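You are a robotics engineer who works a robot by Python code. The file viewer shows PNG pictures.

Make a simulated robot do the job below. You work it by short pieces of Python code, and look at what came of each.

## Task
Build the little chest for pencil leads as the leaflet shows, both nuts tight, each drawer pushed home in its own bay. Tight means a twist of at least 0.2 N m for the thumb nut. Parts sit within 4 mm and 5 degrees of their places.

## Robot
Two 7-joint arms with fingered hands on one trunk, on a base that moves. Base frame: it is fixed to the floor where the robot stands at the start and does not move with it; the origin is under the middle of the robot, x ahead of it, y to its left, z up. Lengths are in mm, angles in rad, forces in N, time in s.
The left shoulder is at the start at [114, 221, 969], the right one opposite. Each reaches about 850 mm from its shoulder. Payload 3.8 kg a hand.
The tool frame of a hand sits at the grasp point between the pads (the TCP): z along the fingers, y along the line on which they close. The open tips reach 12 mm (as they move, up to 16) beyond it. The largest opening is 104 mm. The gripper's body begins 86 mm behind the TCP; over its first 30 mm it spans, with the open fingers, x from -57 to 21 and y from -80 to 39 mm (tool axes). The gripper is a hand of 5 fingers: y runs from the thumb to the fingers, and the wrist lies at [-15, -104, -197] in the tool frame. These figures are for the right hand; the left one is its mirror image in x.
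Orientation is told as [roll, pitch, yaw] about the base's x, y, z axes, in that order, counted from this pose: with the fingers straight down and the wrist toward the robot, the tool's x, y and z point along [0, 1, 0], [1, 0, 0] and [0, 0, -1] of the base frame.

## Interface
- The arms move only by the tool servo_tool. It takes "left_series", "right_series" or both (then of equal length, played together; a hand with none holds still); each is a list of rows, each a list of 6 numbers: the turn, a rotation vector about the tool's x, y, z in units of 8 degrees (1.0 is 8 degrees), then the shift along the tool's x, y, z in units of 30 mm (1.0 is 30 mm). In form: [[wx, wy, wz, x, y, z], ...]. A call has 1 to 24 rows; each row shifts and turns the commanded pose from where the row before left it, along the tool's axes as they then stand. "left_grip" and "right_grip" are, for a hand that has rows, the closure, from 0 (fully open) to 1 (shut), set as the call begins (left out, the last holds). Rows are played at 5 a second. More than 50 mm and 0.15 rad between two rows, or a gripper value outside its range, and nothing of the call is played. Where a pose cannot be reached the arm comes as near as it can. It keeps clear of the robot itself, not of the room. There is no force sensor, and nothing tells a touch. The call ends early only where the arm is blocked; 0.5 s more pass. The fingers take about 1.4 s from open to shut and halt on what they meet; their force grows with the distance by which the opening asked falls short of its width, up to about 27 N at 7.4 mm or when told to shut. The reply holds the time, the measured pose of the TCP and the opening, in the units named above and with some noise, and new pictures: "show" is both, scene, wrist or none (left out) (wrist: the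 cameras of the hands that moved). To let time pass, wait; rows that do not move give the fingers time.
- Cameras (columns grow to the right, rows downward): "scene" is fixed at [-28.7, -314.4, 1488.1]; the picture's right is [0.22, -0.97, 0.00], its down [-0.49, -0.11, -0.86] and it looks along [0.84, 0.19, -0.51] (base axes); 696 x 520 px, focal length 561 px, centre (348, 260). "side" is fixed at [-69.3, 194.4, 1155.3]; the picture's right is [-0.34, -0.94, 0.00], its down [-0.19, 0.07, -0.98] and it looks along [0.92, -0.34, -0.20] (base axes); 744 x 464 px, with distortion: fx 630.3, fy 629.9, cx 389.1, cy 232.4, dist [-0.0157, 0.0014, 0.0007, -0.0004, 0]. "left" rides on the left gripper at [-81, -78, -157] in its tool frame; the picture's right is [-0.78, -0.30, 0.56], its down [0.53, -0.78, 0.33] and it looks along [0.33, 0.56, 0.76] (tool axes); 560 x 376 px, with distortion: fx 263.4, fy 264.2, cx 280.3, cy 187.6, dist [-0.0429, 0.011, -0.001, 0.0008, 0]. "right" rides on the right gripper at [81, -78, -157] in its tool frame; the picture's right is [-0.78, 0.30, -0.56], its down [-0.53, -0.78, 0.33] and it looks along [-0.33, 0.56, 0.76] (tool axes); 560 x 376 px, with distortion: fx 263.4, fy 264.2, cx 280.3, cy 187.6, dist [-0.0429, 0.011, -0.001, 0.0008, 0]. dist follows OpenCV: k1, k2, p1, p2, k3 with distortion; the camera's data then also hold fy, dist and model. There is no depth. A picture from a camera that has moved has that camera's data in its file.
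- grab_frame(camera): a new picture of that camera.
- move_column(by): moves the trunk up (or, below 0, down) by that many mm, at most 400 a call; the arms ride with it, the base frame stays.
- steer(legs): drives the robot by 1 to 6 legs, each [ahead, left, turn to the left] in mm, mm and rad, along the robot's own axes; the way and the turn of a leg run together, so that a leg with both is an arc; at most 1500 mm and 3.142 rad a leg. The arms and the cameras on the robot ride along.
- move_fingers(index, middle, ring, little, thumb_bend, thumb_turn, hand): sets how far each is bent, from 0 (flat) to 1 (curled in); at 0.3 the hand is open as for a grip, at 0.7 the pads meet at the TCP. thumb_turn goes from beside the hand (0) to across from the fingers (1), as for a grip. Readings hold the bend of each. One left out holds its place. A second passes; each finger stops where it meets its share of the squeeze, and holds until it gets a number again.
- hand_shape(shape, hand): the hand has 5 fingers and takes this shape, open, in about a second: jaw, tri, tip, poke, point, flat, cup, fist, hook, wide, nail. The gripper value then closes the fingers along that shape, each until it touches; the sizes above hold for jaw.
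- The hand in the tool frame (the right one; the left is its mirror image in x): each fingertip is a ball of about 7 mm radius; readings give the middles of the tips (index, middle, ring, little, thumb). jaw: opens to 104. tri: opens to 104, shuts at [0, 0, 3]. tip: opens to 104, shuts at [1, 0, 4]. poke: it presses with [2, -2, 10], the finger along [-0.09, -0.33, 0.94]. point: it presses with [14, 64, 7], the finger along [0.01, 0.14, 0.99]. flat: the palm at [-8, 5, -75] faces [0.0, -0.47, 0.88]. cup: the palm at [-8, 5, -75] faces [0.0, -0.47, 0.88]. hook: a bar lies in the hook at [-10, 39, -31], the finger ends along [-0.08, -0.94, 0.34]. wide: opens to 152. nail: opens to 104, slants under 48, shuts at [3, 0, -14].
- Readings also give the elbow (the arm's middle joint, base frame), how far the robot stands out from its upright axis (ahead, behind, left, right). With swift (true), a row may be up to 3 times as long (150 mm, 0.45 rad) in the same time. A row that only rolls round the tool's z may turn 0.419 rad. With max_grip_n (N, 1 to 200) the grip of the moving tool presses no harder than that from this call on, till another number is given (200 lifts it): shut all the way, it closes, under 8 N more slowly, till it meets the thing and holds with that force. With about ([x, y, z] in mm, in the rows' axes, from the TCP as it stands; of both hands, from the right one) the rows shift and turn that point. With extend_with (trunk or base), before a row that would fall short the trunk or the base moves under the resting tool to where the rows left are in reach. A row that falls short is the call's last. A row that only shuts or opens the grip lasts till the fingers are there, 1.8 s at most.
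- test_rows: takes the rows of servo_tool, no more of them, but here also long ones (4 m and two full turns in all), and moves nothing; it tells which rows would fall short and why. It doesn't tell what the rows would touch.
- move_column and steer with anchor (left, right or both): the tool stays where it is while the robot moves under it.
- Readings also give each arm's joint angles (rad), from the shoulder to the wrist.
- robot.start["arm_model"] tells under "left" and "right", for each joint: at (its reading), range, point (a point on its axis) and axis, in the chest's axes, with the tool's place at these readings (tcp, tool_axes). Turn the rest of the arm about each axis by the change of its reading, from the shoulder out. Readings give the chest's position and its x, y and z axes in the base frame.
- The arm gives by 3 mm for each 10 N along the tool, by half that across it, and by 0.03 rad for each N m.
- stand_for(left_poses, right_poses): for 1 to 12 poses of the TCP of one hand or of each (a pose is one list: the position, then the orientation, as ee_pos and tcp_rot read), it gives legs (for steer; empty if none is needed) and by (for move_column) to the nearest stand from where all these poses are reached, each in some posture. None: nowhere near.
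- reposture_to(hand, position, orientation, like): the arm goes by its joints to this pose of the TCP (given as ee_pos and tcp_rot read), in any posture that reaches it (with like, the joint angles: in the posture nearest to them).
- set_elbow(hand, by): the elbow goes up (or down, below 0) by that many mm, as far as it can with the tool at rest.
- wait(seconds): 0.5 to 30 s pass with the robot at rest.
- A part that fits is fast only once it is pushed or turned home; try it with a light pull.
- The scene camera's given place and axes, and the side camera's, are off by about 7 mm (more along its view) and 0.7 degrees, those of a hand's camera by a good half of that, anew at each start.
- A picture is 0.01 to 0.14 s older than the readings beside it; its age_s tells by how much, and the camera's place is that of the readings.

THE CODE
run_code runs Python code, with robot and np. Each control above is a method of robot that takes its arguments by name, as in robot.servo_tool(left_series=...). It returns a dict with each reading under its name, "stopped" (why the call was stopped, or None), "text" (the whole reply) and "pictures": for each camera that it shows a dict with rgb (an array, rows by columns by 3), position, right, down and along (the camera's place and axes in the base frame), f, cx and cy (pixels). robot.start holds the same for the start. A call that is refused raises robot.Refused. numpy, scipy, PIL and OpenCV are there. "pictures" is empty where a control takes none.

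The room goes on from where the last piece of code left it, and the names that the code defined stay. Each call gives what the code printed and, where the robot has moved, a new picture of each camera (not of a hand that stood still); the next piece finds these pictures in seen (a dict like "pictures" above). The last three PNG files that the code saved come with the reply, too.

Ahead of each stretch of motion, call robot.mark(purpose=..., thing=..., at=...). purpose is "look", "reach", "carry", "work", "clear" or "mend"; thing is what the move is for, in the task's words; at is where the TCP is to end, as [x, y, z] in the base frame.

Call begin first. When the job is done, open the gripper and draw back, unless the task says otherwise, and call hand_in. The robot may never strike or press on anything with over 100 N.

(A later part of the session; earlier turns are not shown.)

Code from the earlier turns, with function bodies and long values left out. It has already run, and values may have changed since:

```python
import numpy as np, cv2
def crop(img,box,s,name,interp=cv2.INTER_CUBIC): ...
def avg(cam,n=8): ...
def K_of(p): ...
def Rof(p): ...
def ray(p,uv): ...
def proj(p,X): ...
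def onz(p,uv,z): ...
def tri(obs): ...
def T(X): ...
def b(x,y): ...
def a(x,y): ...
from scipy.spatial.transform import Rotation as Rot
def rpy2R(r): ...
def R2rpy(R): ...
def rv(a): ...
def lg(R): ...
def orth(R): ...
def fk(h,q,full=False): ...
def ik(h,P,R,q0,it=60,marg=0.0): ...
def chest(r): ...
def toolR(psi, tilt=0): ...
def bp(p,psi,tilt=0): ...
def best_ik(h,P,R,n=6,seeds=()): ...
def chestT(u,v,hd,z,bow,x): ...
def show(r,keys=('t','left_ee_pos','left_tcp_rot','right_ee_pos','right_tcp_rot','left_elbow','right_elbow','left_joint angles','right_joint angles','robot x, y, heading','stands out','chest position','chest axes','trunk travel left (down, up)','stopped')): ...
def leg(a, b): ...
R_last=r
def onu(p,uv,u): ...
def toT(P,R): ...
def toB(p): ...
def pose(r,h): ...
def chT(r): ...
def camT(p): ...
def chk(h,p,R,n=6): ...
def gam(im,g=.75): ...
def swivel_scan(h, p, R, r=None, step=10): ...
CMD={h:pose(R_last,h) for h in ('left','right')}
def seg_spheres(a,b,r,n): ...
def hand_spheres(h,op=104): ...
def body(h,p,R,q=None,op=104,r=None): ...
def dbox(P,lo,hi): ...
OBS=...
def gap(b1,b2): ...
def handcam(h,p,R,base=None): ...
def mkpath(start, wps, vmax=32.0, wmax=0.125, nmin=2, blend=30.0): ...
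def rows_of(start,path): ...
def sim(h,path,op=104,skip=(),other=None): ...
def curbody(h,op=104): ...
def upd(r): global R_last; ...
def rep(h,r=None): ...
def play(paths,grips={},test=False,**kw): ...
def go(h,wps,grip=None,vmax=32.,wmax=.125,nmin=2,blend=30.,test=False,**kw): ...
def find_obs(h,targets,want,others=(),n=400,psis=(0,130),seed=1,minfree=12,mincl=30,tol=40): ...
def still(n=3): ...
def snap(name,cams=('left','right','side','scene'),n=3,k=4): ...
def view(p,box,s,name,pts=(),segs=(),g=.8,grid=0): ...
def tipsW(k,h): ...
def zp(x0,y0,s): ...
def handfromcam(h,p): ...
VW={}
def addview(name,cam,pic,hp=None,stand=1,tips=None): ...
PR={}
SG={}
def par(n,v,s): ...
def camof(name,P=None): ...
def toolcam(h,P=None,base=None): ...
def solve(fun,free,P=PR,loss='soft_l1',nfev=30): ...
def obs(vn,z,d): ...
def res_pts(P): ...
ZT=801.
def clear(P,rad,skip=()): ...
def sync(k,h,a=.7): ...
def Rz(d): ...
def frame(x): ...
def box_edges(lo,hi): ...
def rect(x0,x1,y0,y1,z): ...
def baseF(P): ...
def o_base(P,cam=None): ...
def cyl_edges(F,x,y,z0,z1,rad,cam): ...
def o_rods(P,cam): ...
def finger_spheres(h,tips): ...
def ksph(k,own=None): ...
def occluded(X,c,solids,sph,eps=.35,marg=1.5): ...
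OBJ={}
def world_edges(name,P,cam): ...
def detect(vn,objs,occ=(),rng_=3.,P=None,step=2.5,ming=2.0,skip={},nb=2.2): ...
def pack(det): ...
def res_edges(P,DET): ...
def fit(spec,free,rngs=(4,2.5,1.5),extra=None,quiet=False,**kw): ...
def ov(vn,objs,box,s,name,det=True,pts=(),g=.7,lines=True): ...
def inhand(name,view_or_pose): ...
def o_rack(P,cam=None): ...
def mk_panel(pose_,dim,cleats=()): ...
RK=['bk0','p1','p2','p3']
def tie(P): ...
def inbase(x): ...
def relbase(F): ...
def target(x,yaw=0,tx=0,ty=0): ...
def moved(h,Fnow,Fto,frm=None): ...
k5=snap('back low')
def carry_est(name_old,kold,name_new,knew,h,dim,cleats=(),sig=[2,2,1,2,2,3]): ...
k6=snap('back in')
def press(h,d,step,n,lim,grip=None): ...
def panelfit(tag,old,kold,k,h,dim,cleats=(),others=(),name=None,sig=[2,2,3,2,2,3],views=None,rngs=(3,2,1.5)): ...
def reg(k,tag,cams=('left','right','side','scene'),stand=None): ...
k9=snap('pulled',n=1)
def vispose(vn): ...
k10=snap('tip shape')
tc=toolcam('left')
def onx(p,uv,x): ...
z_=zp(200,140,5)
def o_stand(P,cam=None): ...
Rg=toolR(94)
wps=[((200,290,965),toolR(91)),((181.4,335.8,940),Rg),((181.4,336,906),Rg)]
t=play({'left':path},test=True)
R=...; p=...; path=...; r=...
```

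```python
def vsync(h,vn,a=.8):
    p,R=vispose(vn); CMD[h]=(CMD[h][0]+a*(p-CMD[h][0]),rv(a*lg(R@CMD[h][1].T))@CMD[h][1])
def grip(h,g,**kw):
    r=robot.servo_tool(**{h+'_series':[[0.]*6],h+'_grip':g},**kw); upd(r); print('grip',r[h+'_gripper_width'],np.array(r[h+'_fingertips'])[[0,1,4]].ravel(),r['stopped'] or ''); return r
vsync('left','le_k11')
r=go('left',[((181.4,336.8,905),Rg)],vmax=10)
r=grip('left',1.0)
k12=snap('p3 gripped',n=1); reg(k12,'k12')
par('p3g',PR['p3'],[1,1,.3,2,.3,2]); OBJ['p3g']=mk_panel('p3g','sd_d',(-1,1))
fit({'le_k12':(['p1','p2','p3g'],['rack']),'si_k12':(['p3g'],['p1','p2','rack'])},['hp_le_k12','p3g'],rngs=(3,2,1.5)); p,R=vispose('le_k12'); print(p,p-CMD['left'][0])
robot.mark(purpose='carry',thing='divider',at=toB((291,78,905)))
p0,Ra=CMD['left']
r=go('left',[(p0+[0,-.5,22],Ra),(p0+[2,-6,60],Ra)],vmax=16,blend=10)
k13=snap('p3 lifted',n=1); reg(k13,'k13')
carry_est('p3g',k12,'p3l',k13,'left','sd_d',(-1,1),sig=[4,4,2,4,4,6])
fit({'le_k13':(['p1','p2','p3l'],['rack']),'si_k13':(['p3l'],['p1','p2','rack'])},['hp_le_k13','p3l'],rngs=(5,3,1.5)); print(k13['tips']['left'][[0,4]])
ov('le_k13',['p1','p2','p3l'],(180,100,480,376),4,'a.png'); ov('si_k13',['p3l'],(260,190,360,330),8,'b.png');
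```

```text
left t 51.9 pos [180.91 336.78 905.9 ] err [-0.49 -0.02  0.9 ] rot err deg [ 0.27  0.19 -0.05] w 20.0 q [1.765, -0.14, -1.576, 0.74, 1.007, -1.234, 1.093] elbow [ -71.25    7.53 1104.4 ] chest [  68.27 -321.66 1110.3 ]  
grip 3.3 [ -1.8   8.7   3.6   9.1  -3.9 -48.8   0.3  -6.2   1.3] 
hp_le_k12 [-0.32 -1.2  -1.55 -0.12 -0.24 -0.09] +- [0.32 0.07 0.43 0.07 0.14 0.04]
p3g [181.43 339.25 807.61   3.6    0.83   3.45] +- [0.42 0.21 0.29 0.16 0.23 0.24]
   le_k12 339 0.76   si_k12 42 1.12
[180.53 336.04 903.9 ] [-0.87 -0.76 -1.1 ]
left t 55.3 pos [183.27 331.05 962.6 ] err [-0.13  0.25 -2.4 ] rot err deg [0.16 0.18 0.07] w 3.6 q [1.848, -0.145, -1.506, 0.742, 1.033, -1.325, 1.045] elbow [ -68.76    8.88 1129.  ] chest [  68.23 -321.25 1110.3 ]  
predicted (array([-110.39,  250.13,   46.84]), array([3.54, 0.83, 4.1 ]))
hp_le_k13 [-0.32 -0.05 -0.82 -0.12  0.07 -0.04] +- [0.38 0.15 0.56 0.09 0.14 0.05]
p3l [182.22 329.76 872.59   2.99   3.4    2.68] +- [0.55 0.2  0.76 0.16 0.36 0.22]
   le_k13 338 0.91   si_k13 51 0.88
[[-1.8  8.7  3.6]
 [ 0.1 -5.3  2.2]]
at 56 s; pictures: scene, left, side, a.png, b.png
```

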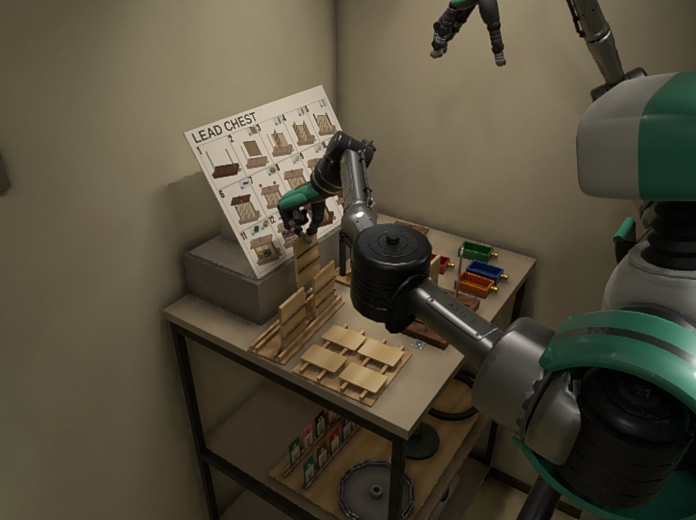

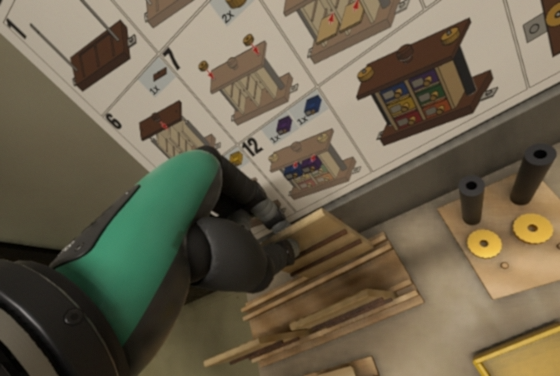

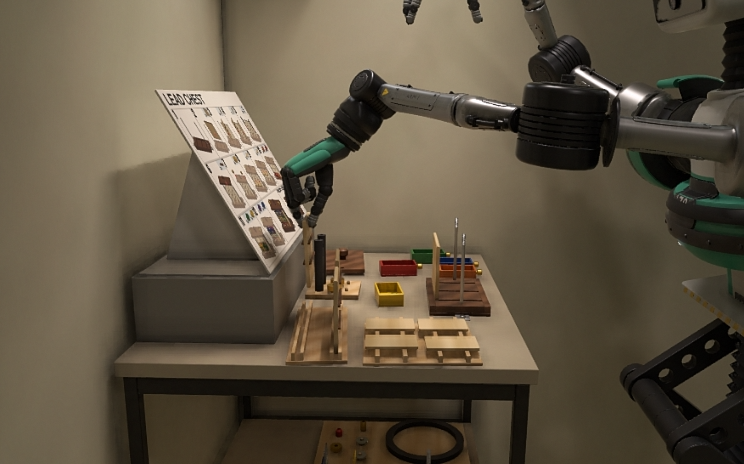

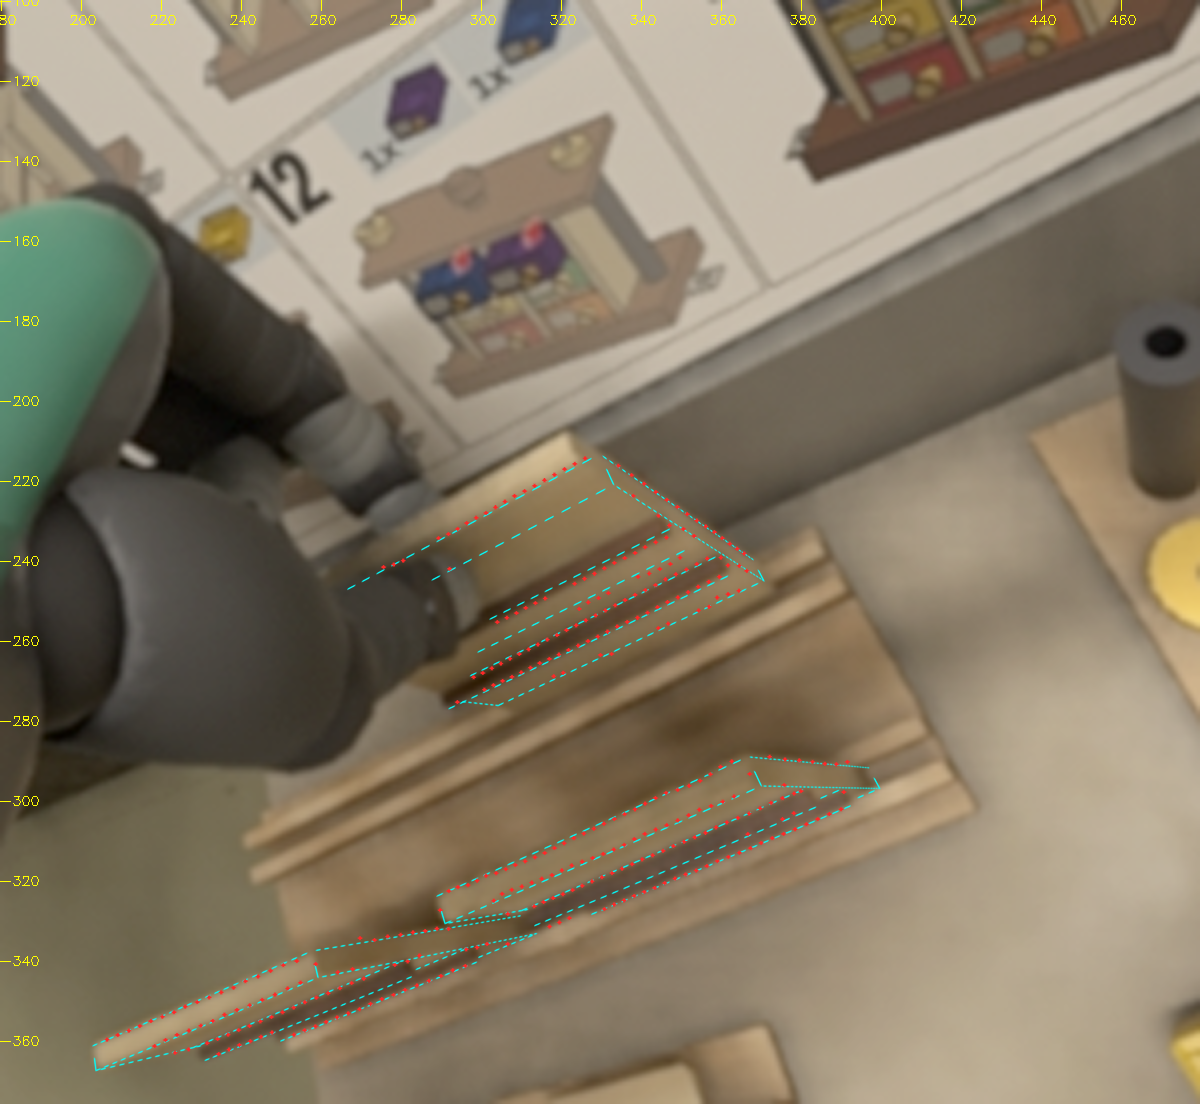

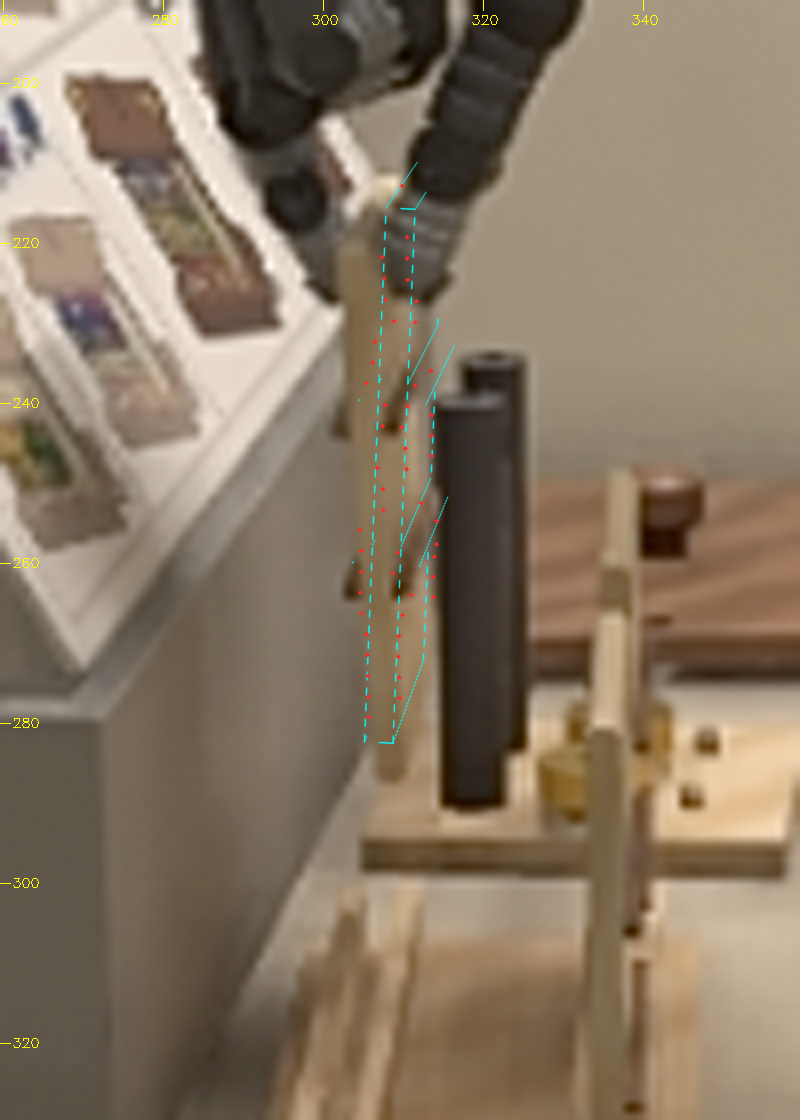

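```python
def fproj(cam,X):
    Xc=(X-cam['position'])@cam['Rc'].T; n=Xc[...,:2]/np.maximum(Xc[...,2:],1); d=cam.get('dist',np.zeros(5)); r2=(n**2).sum(-1,keepdims=True); x,y=n[...,:1],n[...,1:]
    n=n*(1+d[0]*r2+d[1]*r2**2)+np.concatenate([2*d[2]*x*y+d[3]*(r2+2*x*x),d[2]*(r2+2*y*y)+2*d[3]*x*y],-1)
    return n*[cam['f'],cam.get('fy',cam['f'])]+[cam['cx'],cam['cy']]
def coarse(nm,views,sig,pivot=(0,0,0),pen=None,N=1500,iters=7,seed=0,blur=1.0,setp=True,cap=7.):
    # views: {view: occluders}; searches the 6 numbers of PR[nm] for the strongest edges
    g=np.random.default_rng(seed); (p0,R0_),_,_=OBJ[nm](PR,camof(list(views)[0])); data=[]
    for vn,occ in views.items():
        cam=camof(vn); W_={n:world_edges(n,PR,cam) for n in [nm]+list(occ)}; sol=[w[1] for w in W_.values()]; Xs=[];Ts=[]
        for a,b in W_[nm][0]:
            ln=np.linalg.norm(fproj(cam,a)-fproj(cam,b)); m=int(min(ln,400)/3.5)
            if m<1: continue
            X=a+((np.arange(m)+.5)/m)[:,None]*(b-a); ok=~occluded(X,cam['position'],sol,VW[vn].get('sph'),marg=3); Xs.append(X[ok]); Ts.append(np.tile((b-a)/np.linalg.norm(b-a),(ok.sum(),1)))
        X=np.concatenate(Xs); Tn=np.concatenate(Ts)
        if not len(X): continue
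        tg=fproj(cam,X+Tn*.1)-fproj(cam,X); tg/=np.linalg.norm(tg,axis=1)[:,None]
        im=cv2.GaussianBlur(cam['rgb'].astype(np.float32),(0,0),blur*(.7 if VW[vn]['hp'] is None else 1)); gx=cv2.Sobel(im,-1,1,0,ksize=1)/2; gy=cv2.Sobel(im,-1,0,1,ksize=1)/2
        data.append((cam,(X-p0)@R0_-pivot,np.c_[-tg[:,1],tg[:,0]].astype(np.float32),gx,gy))
    c0=p0+R0_@np.array(pivot,float); sig=np.array(sig,float)
    def poses_(D): return c0+D[:,:3]@R0_.T,R0_@Rot.from_rotvec(np.radians(D[:,3:])).as_matrix()
    def score(D):
        C,Rs=poses_(D); s=-.6*((D/sig)**2).sum(1)
        if pen: s=s-pen(C-Rs@np.array(pivot,float),Rs)
        for cam,L,nr,gx,gy in data:
            uv=fproj(cam,C[:,None]+np.einsum('nij,mj->nmi',Rs,L)).astype(np.float32); a=cv2.remap(gx,uv,None,cv2.INTER_LINEAR); b=cv2.remap(gy,uv,None,cv2.INTER_LINEAR)
            gn=np.linalg.norm(a*nr[None,:,:1]+b*nr[None,:,1:],axis=2)/1.73; gt=np.linalg.norm(-a*nr[None,:,1:]+b*nr[None,:,:1],axis=2)/1.73
            gn=np.maximum(gn-gt,0); s=s+(gn/(gn+cap)).sum(1)
        return s
    D=g.normal(0,1,(N*3,6))*sig; D[0]=0; s=score(D)
    for it in range(iters):
        k=max(int(60*.6**it),5); top=np.argsort(-s)[:k]; Dn=D[g.choice(top,N)]+g.normal(0,1,(N,6))*sig*.3*.68**it; D=np.r_[D[top],Dn]; s=np.r_[s[top],score(Dn)]
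    i=s.argmax(); C,Rs=poses_(D[i:i+1]); R=Rs[0]; p=C[0]-R@np.array(pivot,float)
    print('coarse',nm,D[i],round(float(s[i]),1),'from',round(float(score(np.zeros((1,6)))[0]),1))
    if setp: PR[nm]=F2x((p,R)); SG[nm]=(PR[nm].copy(),SG[nm][1])
def F2x(F):
    p,R=F; yaw=np.degrees(np.arctan2(R[1,0],R[0,0]))
    for _ in range(4): t=np.degrees(lg(Rz(yaw).T@R)); yaw+=t[2]
    return np.r_[p,np.degrees(lg(Rz(yaw).T@R))[:2],yaw]
def tipmid(vn,P=None):
    P=P or PR; p,R=VW[vn]['hp']; e=P['hp_'+vn]; t=VW[vn]['tips']; return p+e[:3]+rv(np.radians(e[3:]))@R@((t[0]+t[4])/2)
def held_panel(nm,tag,h,statics,occ=(),depth=None,sig=[1.5,.7,1.5,3,3,4],fixed=('si',),rngs=(2,1.5),obs=()):
    own=h[:2]+'_'+tag; vs=[own]+[o+'_'+tag for o in obs]
    fit({v:(list(statics),[nm]+list(occ)) for v in vs},['hp_'+v for v in vs],rngs=(4,2.5),quiet=True)
    m=tipmid(own); F=frame(PR[nm]); loc=F[1].T@(m-F[0]); PR[nm][:3]+=F[1][:,1]*loc[1]; loc[1]=0
    if depth is not None: PR[nm][:3]+=F[1][:,2]*(loc[2]-depth); loc[2]=depth
    oc=list(statics)+list(occ)
    if sig is not None: coarse(nm,{v:oc for v in vs+[f+'_'+tag for f in fixed]},sig,loc)
    def ex(P):
        F=frame(P[nm]); l=F[1].T@(tipmid(own,P)-F[0]); return np.array([l[1]/.6,(l[2]-loc[2])/1.2])
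    spec={v:(list(statics)+[nm],list(occ)) for v in vs}; spec.update({f+'_'+tag:([nm],oc) for f in fixed})
    fit(spec,[nm]+['hp_'+v for v in vs],rngs=rngs,extra=ex); F=frame(PR[nm]); p,R=vispose(own)
    print('REL',relbase(F),'pinch at',F[1].T@(tipmid(own)-F[0]),'hand-cmd',p-CMD[h][0],np.degrees(lg(R@CMD[h][1].T)))
par('p3g',PR['p3'],[1,1,.3,2,.3,2]); held_panel('p3g','k12','left',['p1','p2'],['rack'],sig=[.5,1,.3,1,.3,1])
carry_est('p3g',k12,'p3l',k13,'left','sd_d',(-1,1),sig=[3,3,2,3,3,4]); held_panel('p3l','k13','left',['p1','p2'],['rack'],depth=95)
ov('le_k13',['p1','p2','p3l'],(180,100,480,376),4,'a.png'); ov('si_k13',['p3l'],(260,190,360,330),8,'b.png');
```

```text
coarse p3g [-0.28 -0.16  0.05 -0.98 -0.   -0.01] 78.0 from 71.5
p3g [180.95 336.55 807.61  -0.81   0.09   3.68] +- [0.4  0.19 0.27 0.14 0.22 0.21]
hp_le_k12 [-0.33 -1.19 -1.65 -0.09 -0.07 -0.07] +- [0.3  0.07 0.38 0.07 0.13 0.04]
   le_k12 387 0.62   si_k12 50 0.74
REL (array([-113.33,  253.7 ,  -10.3 ]), array([-0.81,  0.09,  4.31])) pinch at [ 1.07 -0.12 93.25] hand-cmd [ -2.88   5.25 -61.2 ] [ 0.13  0.12 -0.  ]
predicted (array([-110.84,  247.43,   46.85]), array([-0.86,  0.09,  4.31]))
coarse p3l [ 0.25 -0.01  2.03 -1.95  0.18 -1.54] 96.9 from 81.6
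p3l [184.07 327.58 868.01  -2.84   0.17   1.84] +- [0.43 0.14 0.5  0.13 0.28 0.17]
hp_le_k13 [ 0.24 -0.25  0.13 -0.1   0.03 -0.09] +- [0.36 0.15 0.51 0.08 0.14 0.04]
   le_k13 401 0.58   si_k13 60 1.02
REL (array([-110.12,  244.76,   50.1 ]), array([-2.84,  0.17,  2.46])) pinch at [ 0.05  0.41 91.95] hand-cmd [ 0.11 -0.01 -2.27] [ 0.06  0.21 -0.02]
at 56 s; pictures: a.png, b.png
```

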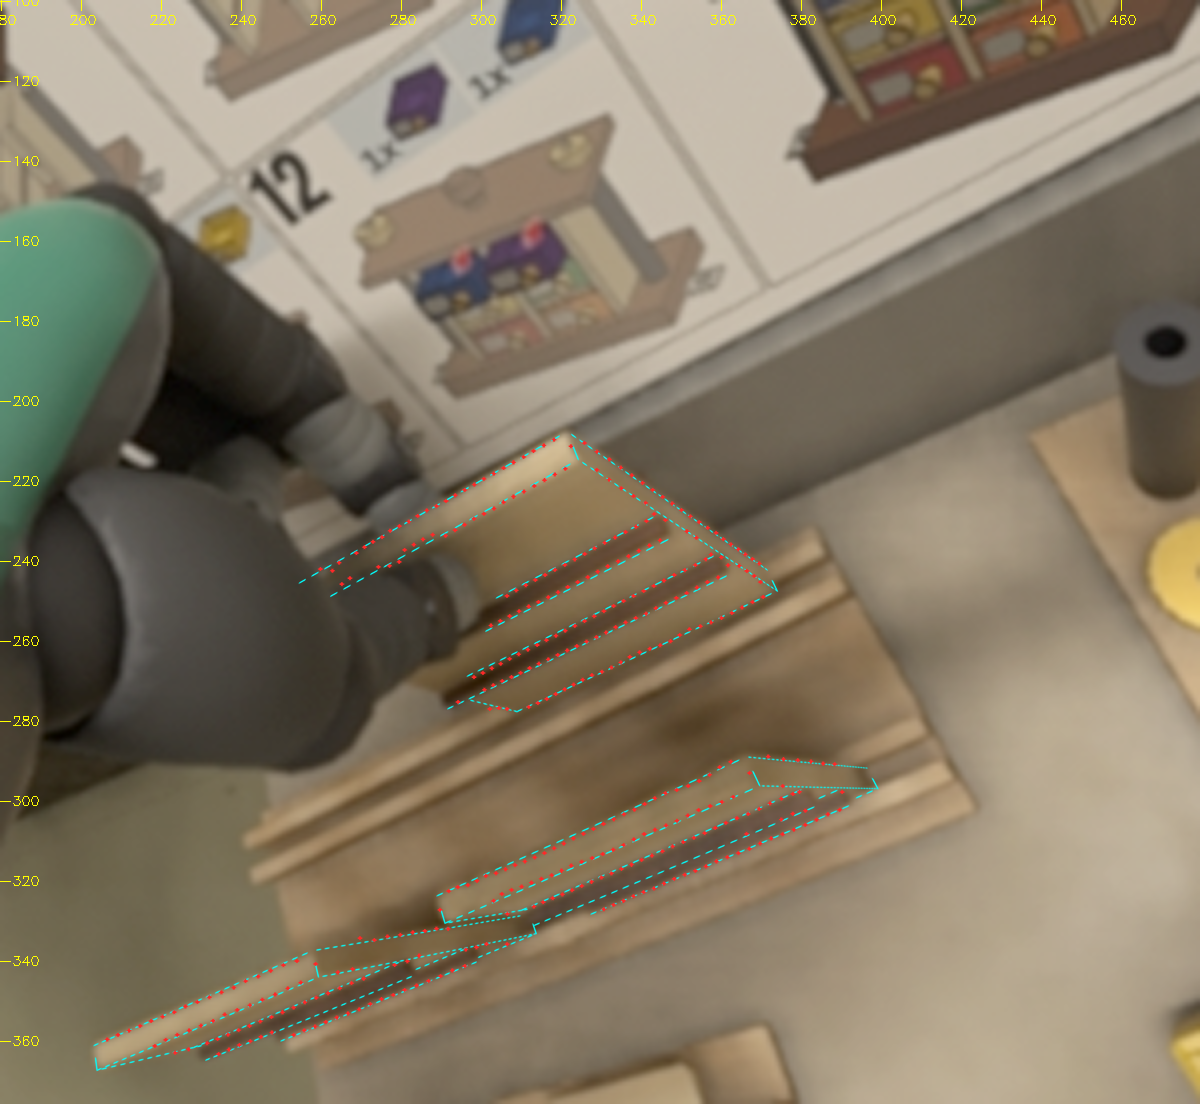

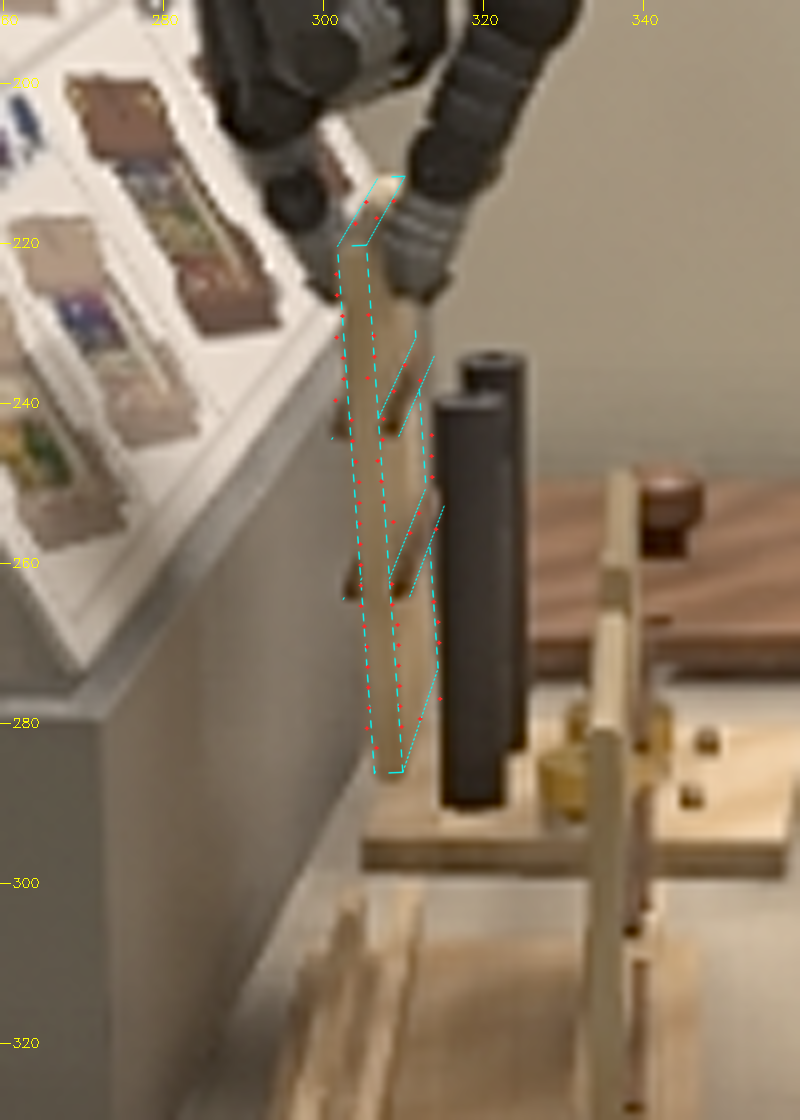

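```python
CMD['left']=(CMD['left'][0]+[0,0,-1.2],CMD['left'][1])
Fn=frame(PR['p3l']); p0,Ra=CMD['left']
wA=moved('left',Fn,target((0,-12,112),-90)); wB=moved('left',Fn,target((0,-10,40),-90)); wC=moved('left',Fn,target((0,-7,6),-90))
wps=[(p0+[3,-6,68],Ra),((240,215,1040),toolR(48)),wA,wB,wC]
path=mkpath(CMD['left'],wps,vmax=32,blend=22); print(len(path),wA[0],wC[0],sim('left',path,10,other=curbody('right'),skip=('rack',)))
def heldpath(h,path,F,dims):
    p0,R0_=CMD[h]; w,t,hh=dims; L=np.array([[x,0,0] for x in np.linspace(-w/2,w/2,7)]); Lh=(F[0]+L@F[1].T-p0)@R0_
    return np.array([p+Lh@R.T for p,R in path])
B_=heldpath('left',path,Fn,PR['sd_d']); print(np.c_[B_[:,0],B_[:,-1]].round(0))
t=play({'left':path},test=True)
```

```text
21 [ 289.87   70.5  1025.74] [289.93  75.5  919.74] ({'rodL': 27, 'rodR': 28, 'leaflet': 49}, np.float64(0.0), array([ 1.57,  0.1 , -1.34,  1.54,  1.45, -1.08, -0.12]))
[[147. 325. 882. 222. 328. 882.]
 [149. 323. 909. 223. 325. 909.]
 [152. 318. 932. 226. 318. 932.]
 [158. 307. 937. 233. 300. 937.]
 [167. 295. 939. 239. 279. 938.]
 [175. 283. 940. 246. 259. 940.]
 [185. 271. 941. 251. 239. 941.]
 [194. 259. 942. 257. 219. 942.]
 [205. 247. 943. 262. 199. 943.]
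 [215. 232. 943. 266. 178. 943.]
 [226. 214. 941. 271. 155. 941.]
 [238. 196. 939. 275. 131. 939.]
 [249. 177. 937. 279. 109. 937.]
 [261. 158. 935. 282.  86. 935.]
 [273. 138. 933. 286.  64. 933.]
 [285. 118. 930. 289.  44. 930.]
 [291. 108. 914. 291.  33. 914.]
 [292. 108. 884. 291.  34. 884.]
 [292. 109. 854. 291.  35. 854.]
 [292. 111. 834. 291.  36. 834.]
 [292. 112. 824. 291.  37. 824.]]
every row is in reach
left fingertips at the last pose, as now bent (base frame): [[911.0, -304.0, 916.0], [900.0, -291.0, 979.0], [903.0, -274.0, 985.0], [905.0, -262.0, 990.0], [898.0, -299.0, 918.0]]
at 56 s; pictures: scene, side
```

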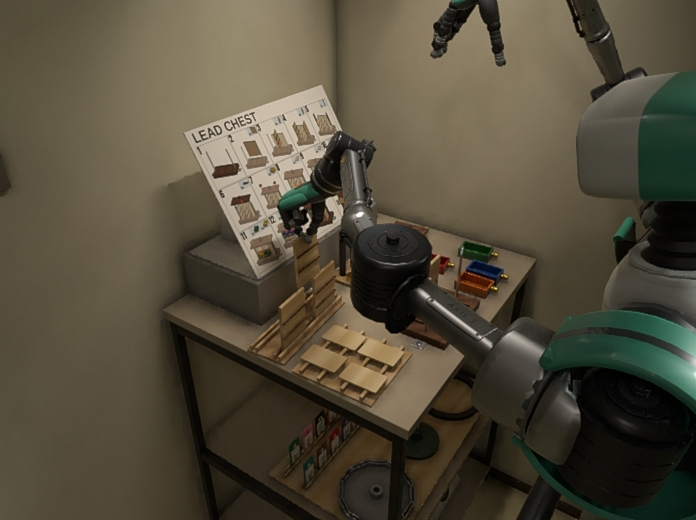

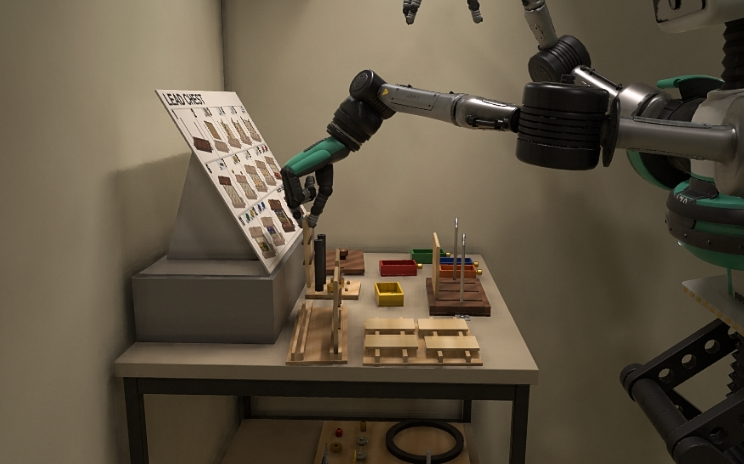

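```python
wA=moved('left',Fn,target((0,-18,118),-90)); wB=moved('left',Fn,target((0,-13,45),-90)); wC=moved('left',Fn,target((0,-7,6),-90))
wps=[(p0+[3,-6,68],Ra),((240,215,1040),toolR(48)),wA,wB,wC]
path=mkpath(CMD['left'],wps,vmax=30,blend=20)
r=play({'left':path})
k14=snap('p3 hover',n=2); reg(k14,'k14')
carry_est('p3l',k13,'p3a',k14,'left','sd_d',(-1,1),sig=[3,3,2,3,3,4]); held_panel('p3a','k14','left',['base','rods','bk'])
ov('le_k14',['base','rods','bk','p3a'],(230,140,480,340),5,'a.png'); ov('si_k14',['p3a','bk'],(410,190,500,320),8,'b.png');ov('le_k14',[],(230,140,480,340),5,'c.png',det=False);
```

```text
left t 60.3 pos [290.55  74.68 919.4 ] err [ 0.62 -0.82 -0.34] rot err deg [-0.01  0.14 -0.07] w 3.6 q [1.613, 0.108, -1.389, 1.536, 1.491, -1.038, -0.117] elbow [-143.39   18.02 1063.4 ] chest [  67.76 -322.28 1110.7 ]  
predicted (array([-0.2 , -8.19,  7.09]), array([ -0.3 ,  -0.19, -90.14]))
coarse p3a [-0.21  0.59 -2.62  0.27  0.18  1.69] 114.1 from 98.5
p3a [291.07  73.28 822.81  -0.3   -0.26 -89.45] +- [0.18 0.3  0.27 0.14 0.24 0.24]
hp_le_k14 [-0.83 -0.63  0.36 -0.06  0.14 -0.11] +- [0.08 0.15 0.18 0.09 0.05 0.07]
   le_k14 448 0.72   si_k14 66 0.42
REL (array([-0.34, -8.35,  4.9 ]), array([ -0.3 ,  -0.26, -88.82])) pinch at [ 0.64 -0.57 94.15] hand-cmd [-0.23 -1.4   0.27] [-0.07  0.28 -0.18]
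at 61 s; pictures: scene, left, side, a.png, b.png, c.png
```

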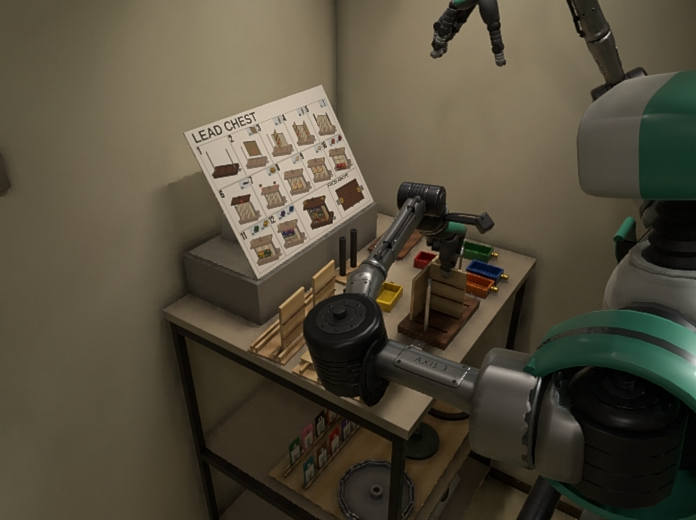

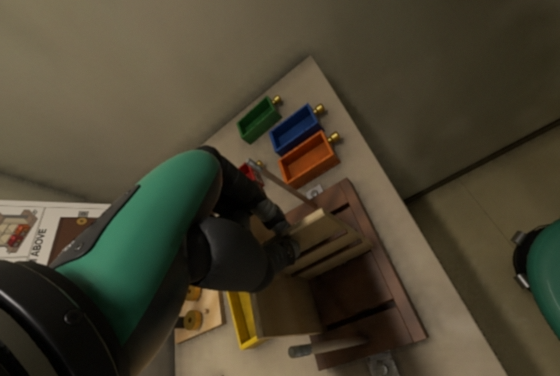

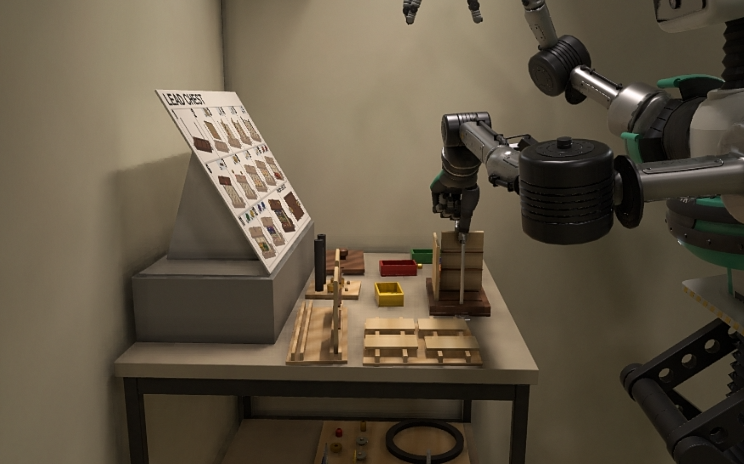

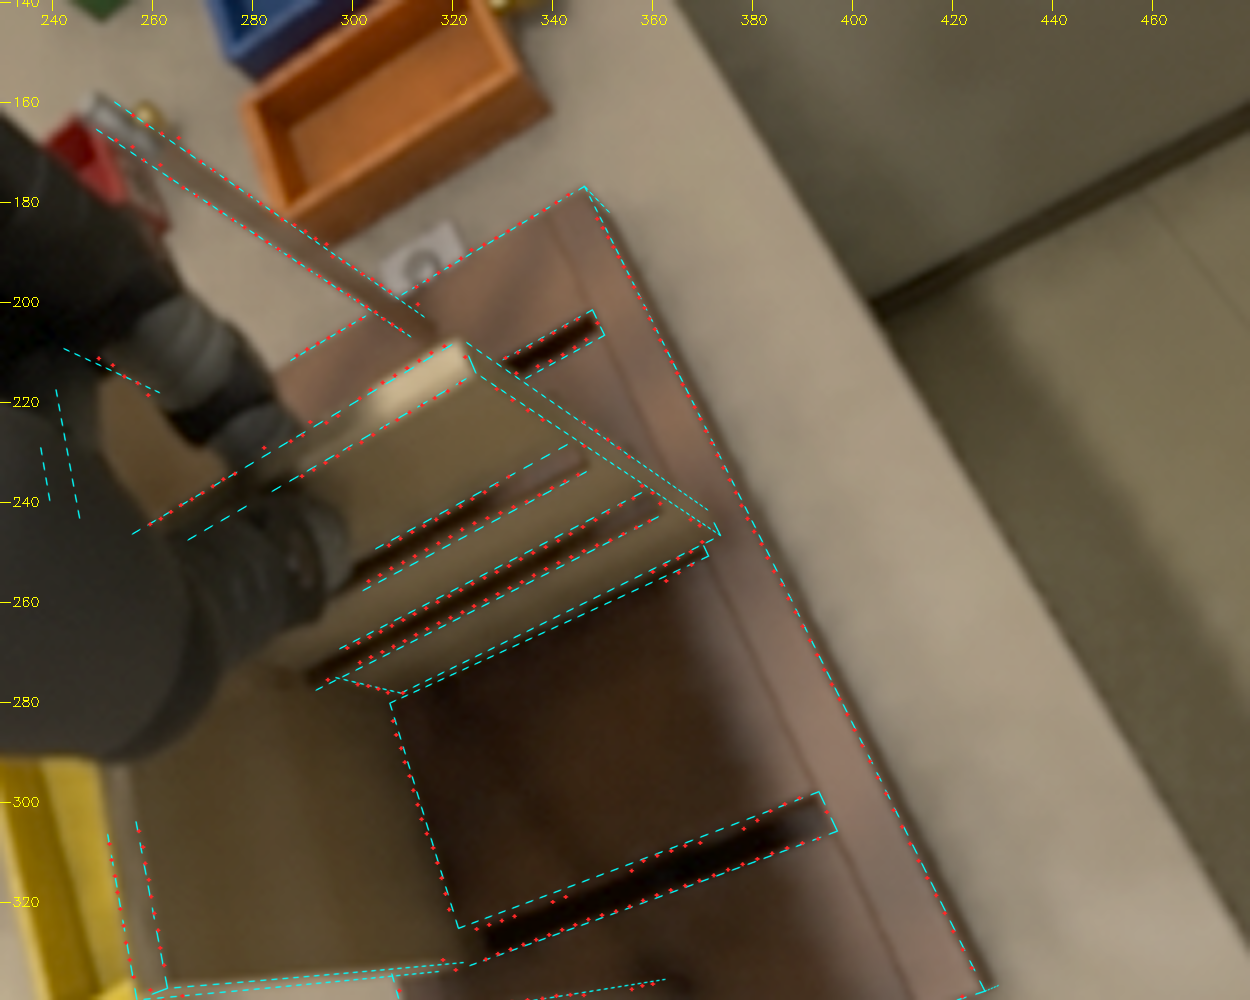

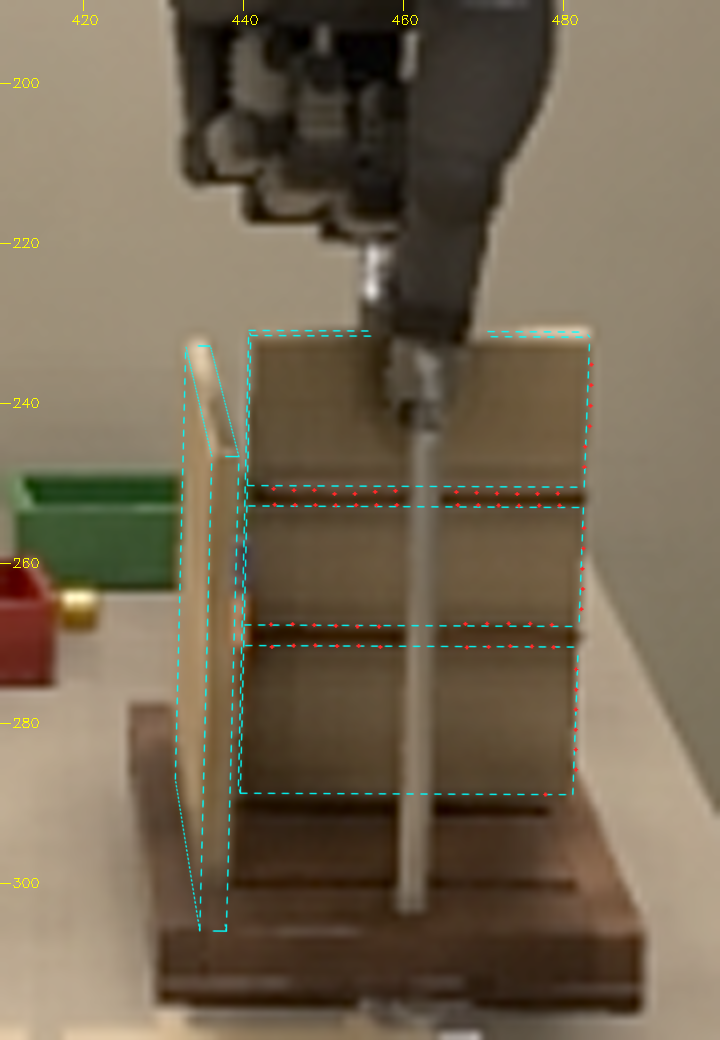

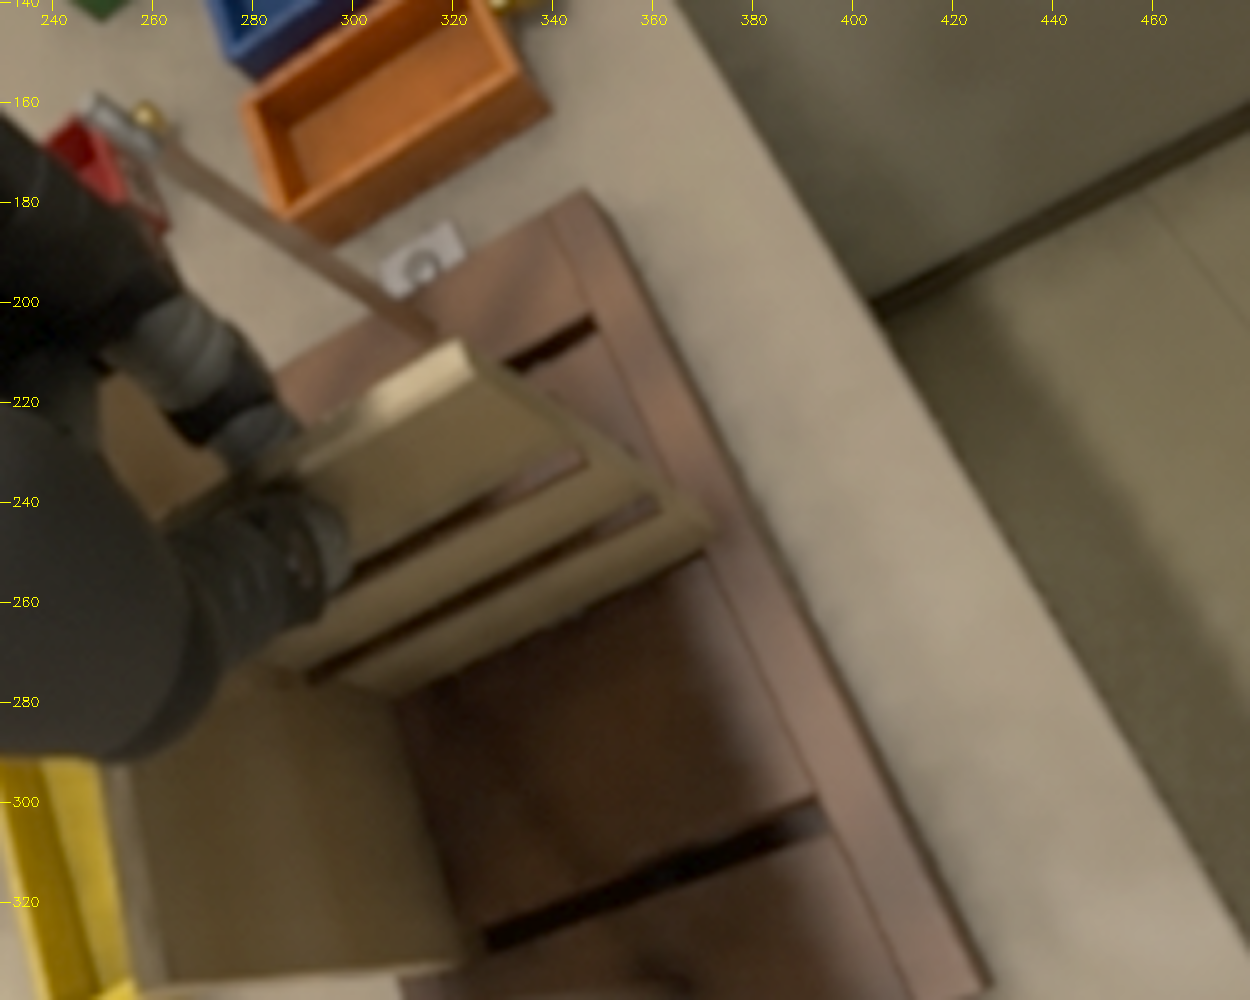

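```python
Fn=frame(PR['p3a'])
w1=moved('left',Fn,target((0,-2.9,2),-90)); w2=moved('left',Fn,target((0,-2.9,-4),-90))
r=play({'left':mkpath(CMD['left'],[w1],vmax=3.5)+mkpath(w1,[w2],vmax=2.2)})
k15=snap('p3 in',n=1); reg(k15,'k15')
def follow(old,kold,new,knew,h,dim,cleats=(),sig=[3,3,2,3,3,4]):
    # predicted by the commanded motion
    F=OBJ[old](PR,None)[0]; p0,R0_=kold['cmd'][h]; p1,R1=knew['cmd'][h]; D=R1@R0_.T
    par(new,F2x((p1+D@(F[0]-p0),D@F[1])),sig); OBJ[new]=mk_panel(new,dim,cleats); print('commanded',relbase(frame(PR[new])))
follow('p3a',k14,'p3b',k15,'left','sd_d',(-1,1)); held_panel('p3b','k15','left',['base','rods','bk'],sig=[1,.7,2,1.5,1.5,1.5]); print(k15['tips']['left'][[0,4]])
ov('le_k15',['base','rods','bk','p3b'],(230,140,480,340),5,'a.png'); ov('si_k15',[],(410,190,500,320),8,'b.png',det=False);ov('le_k15',[],(230,140,480,340),5,'c.png',det=False);
```

```text
left t 63.1 pos [290.09  79.32 911.  ] err [ 0.24 -1.22  0.16] rot err deg [0.2  0.04 0.16] w 3.5 q [1.592, 0.11, -1.389, 1.517, 1.494, -1.028, -0.164] elbow [-142.92   15.32 1060.3 ] chest [  67.79 -322.37 1110.7 ]  
commanded (array([-0. , -2.9, -4. ]), array([  0.,   0., -90.]))
coarse p3b [-0.77  0.71 -0.18  0.48  0.53  0.38] 77.8 from 67.5
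p3b [291.65  79.16 814.04   0.29   0.1  -90.5 ] +- [0.21 0.39 0.29 0.17 0.29 0.3 ]
hp_le_k15 [-0.91 -0.03  0.51 -0.21  0.18 -0.09] +- [0.07 0.14 0.18 0.09 0.05 0.07]
   le_k15 470 0.63   si_k15 56 0.37
REL (array([ 0.17, -2.47, -3.87]), array([  0.29,   0.1 , -89.87])) pinch at [ 0.78 -0.71 94.44] hand-cmd [-0.72 -1.28  0.67] [-0.03  0.22  0.07]
[[-1.   8.4  3.8]
 [-1.1 -6.1  2.4]]
at 64 s; pictures: scene, left, side, a.png, b.png, c.png
```

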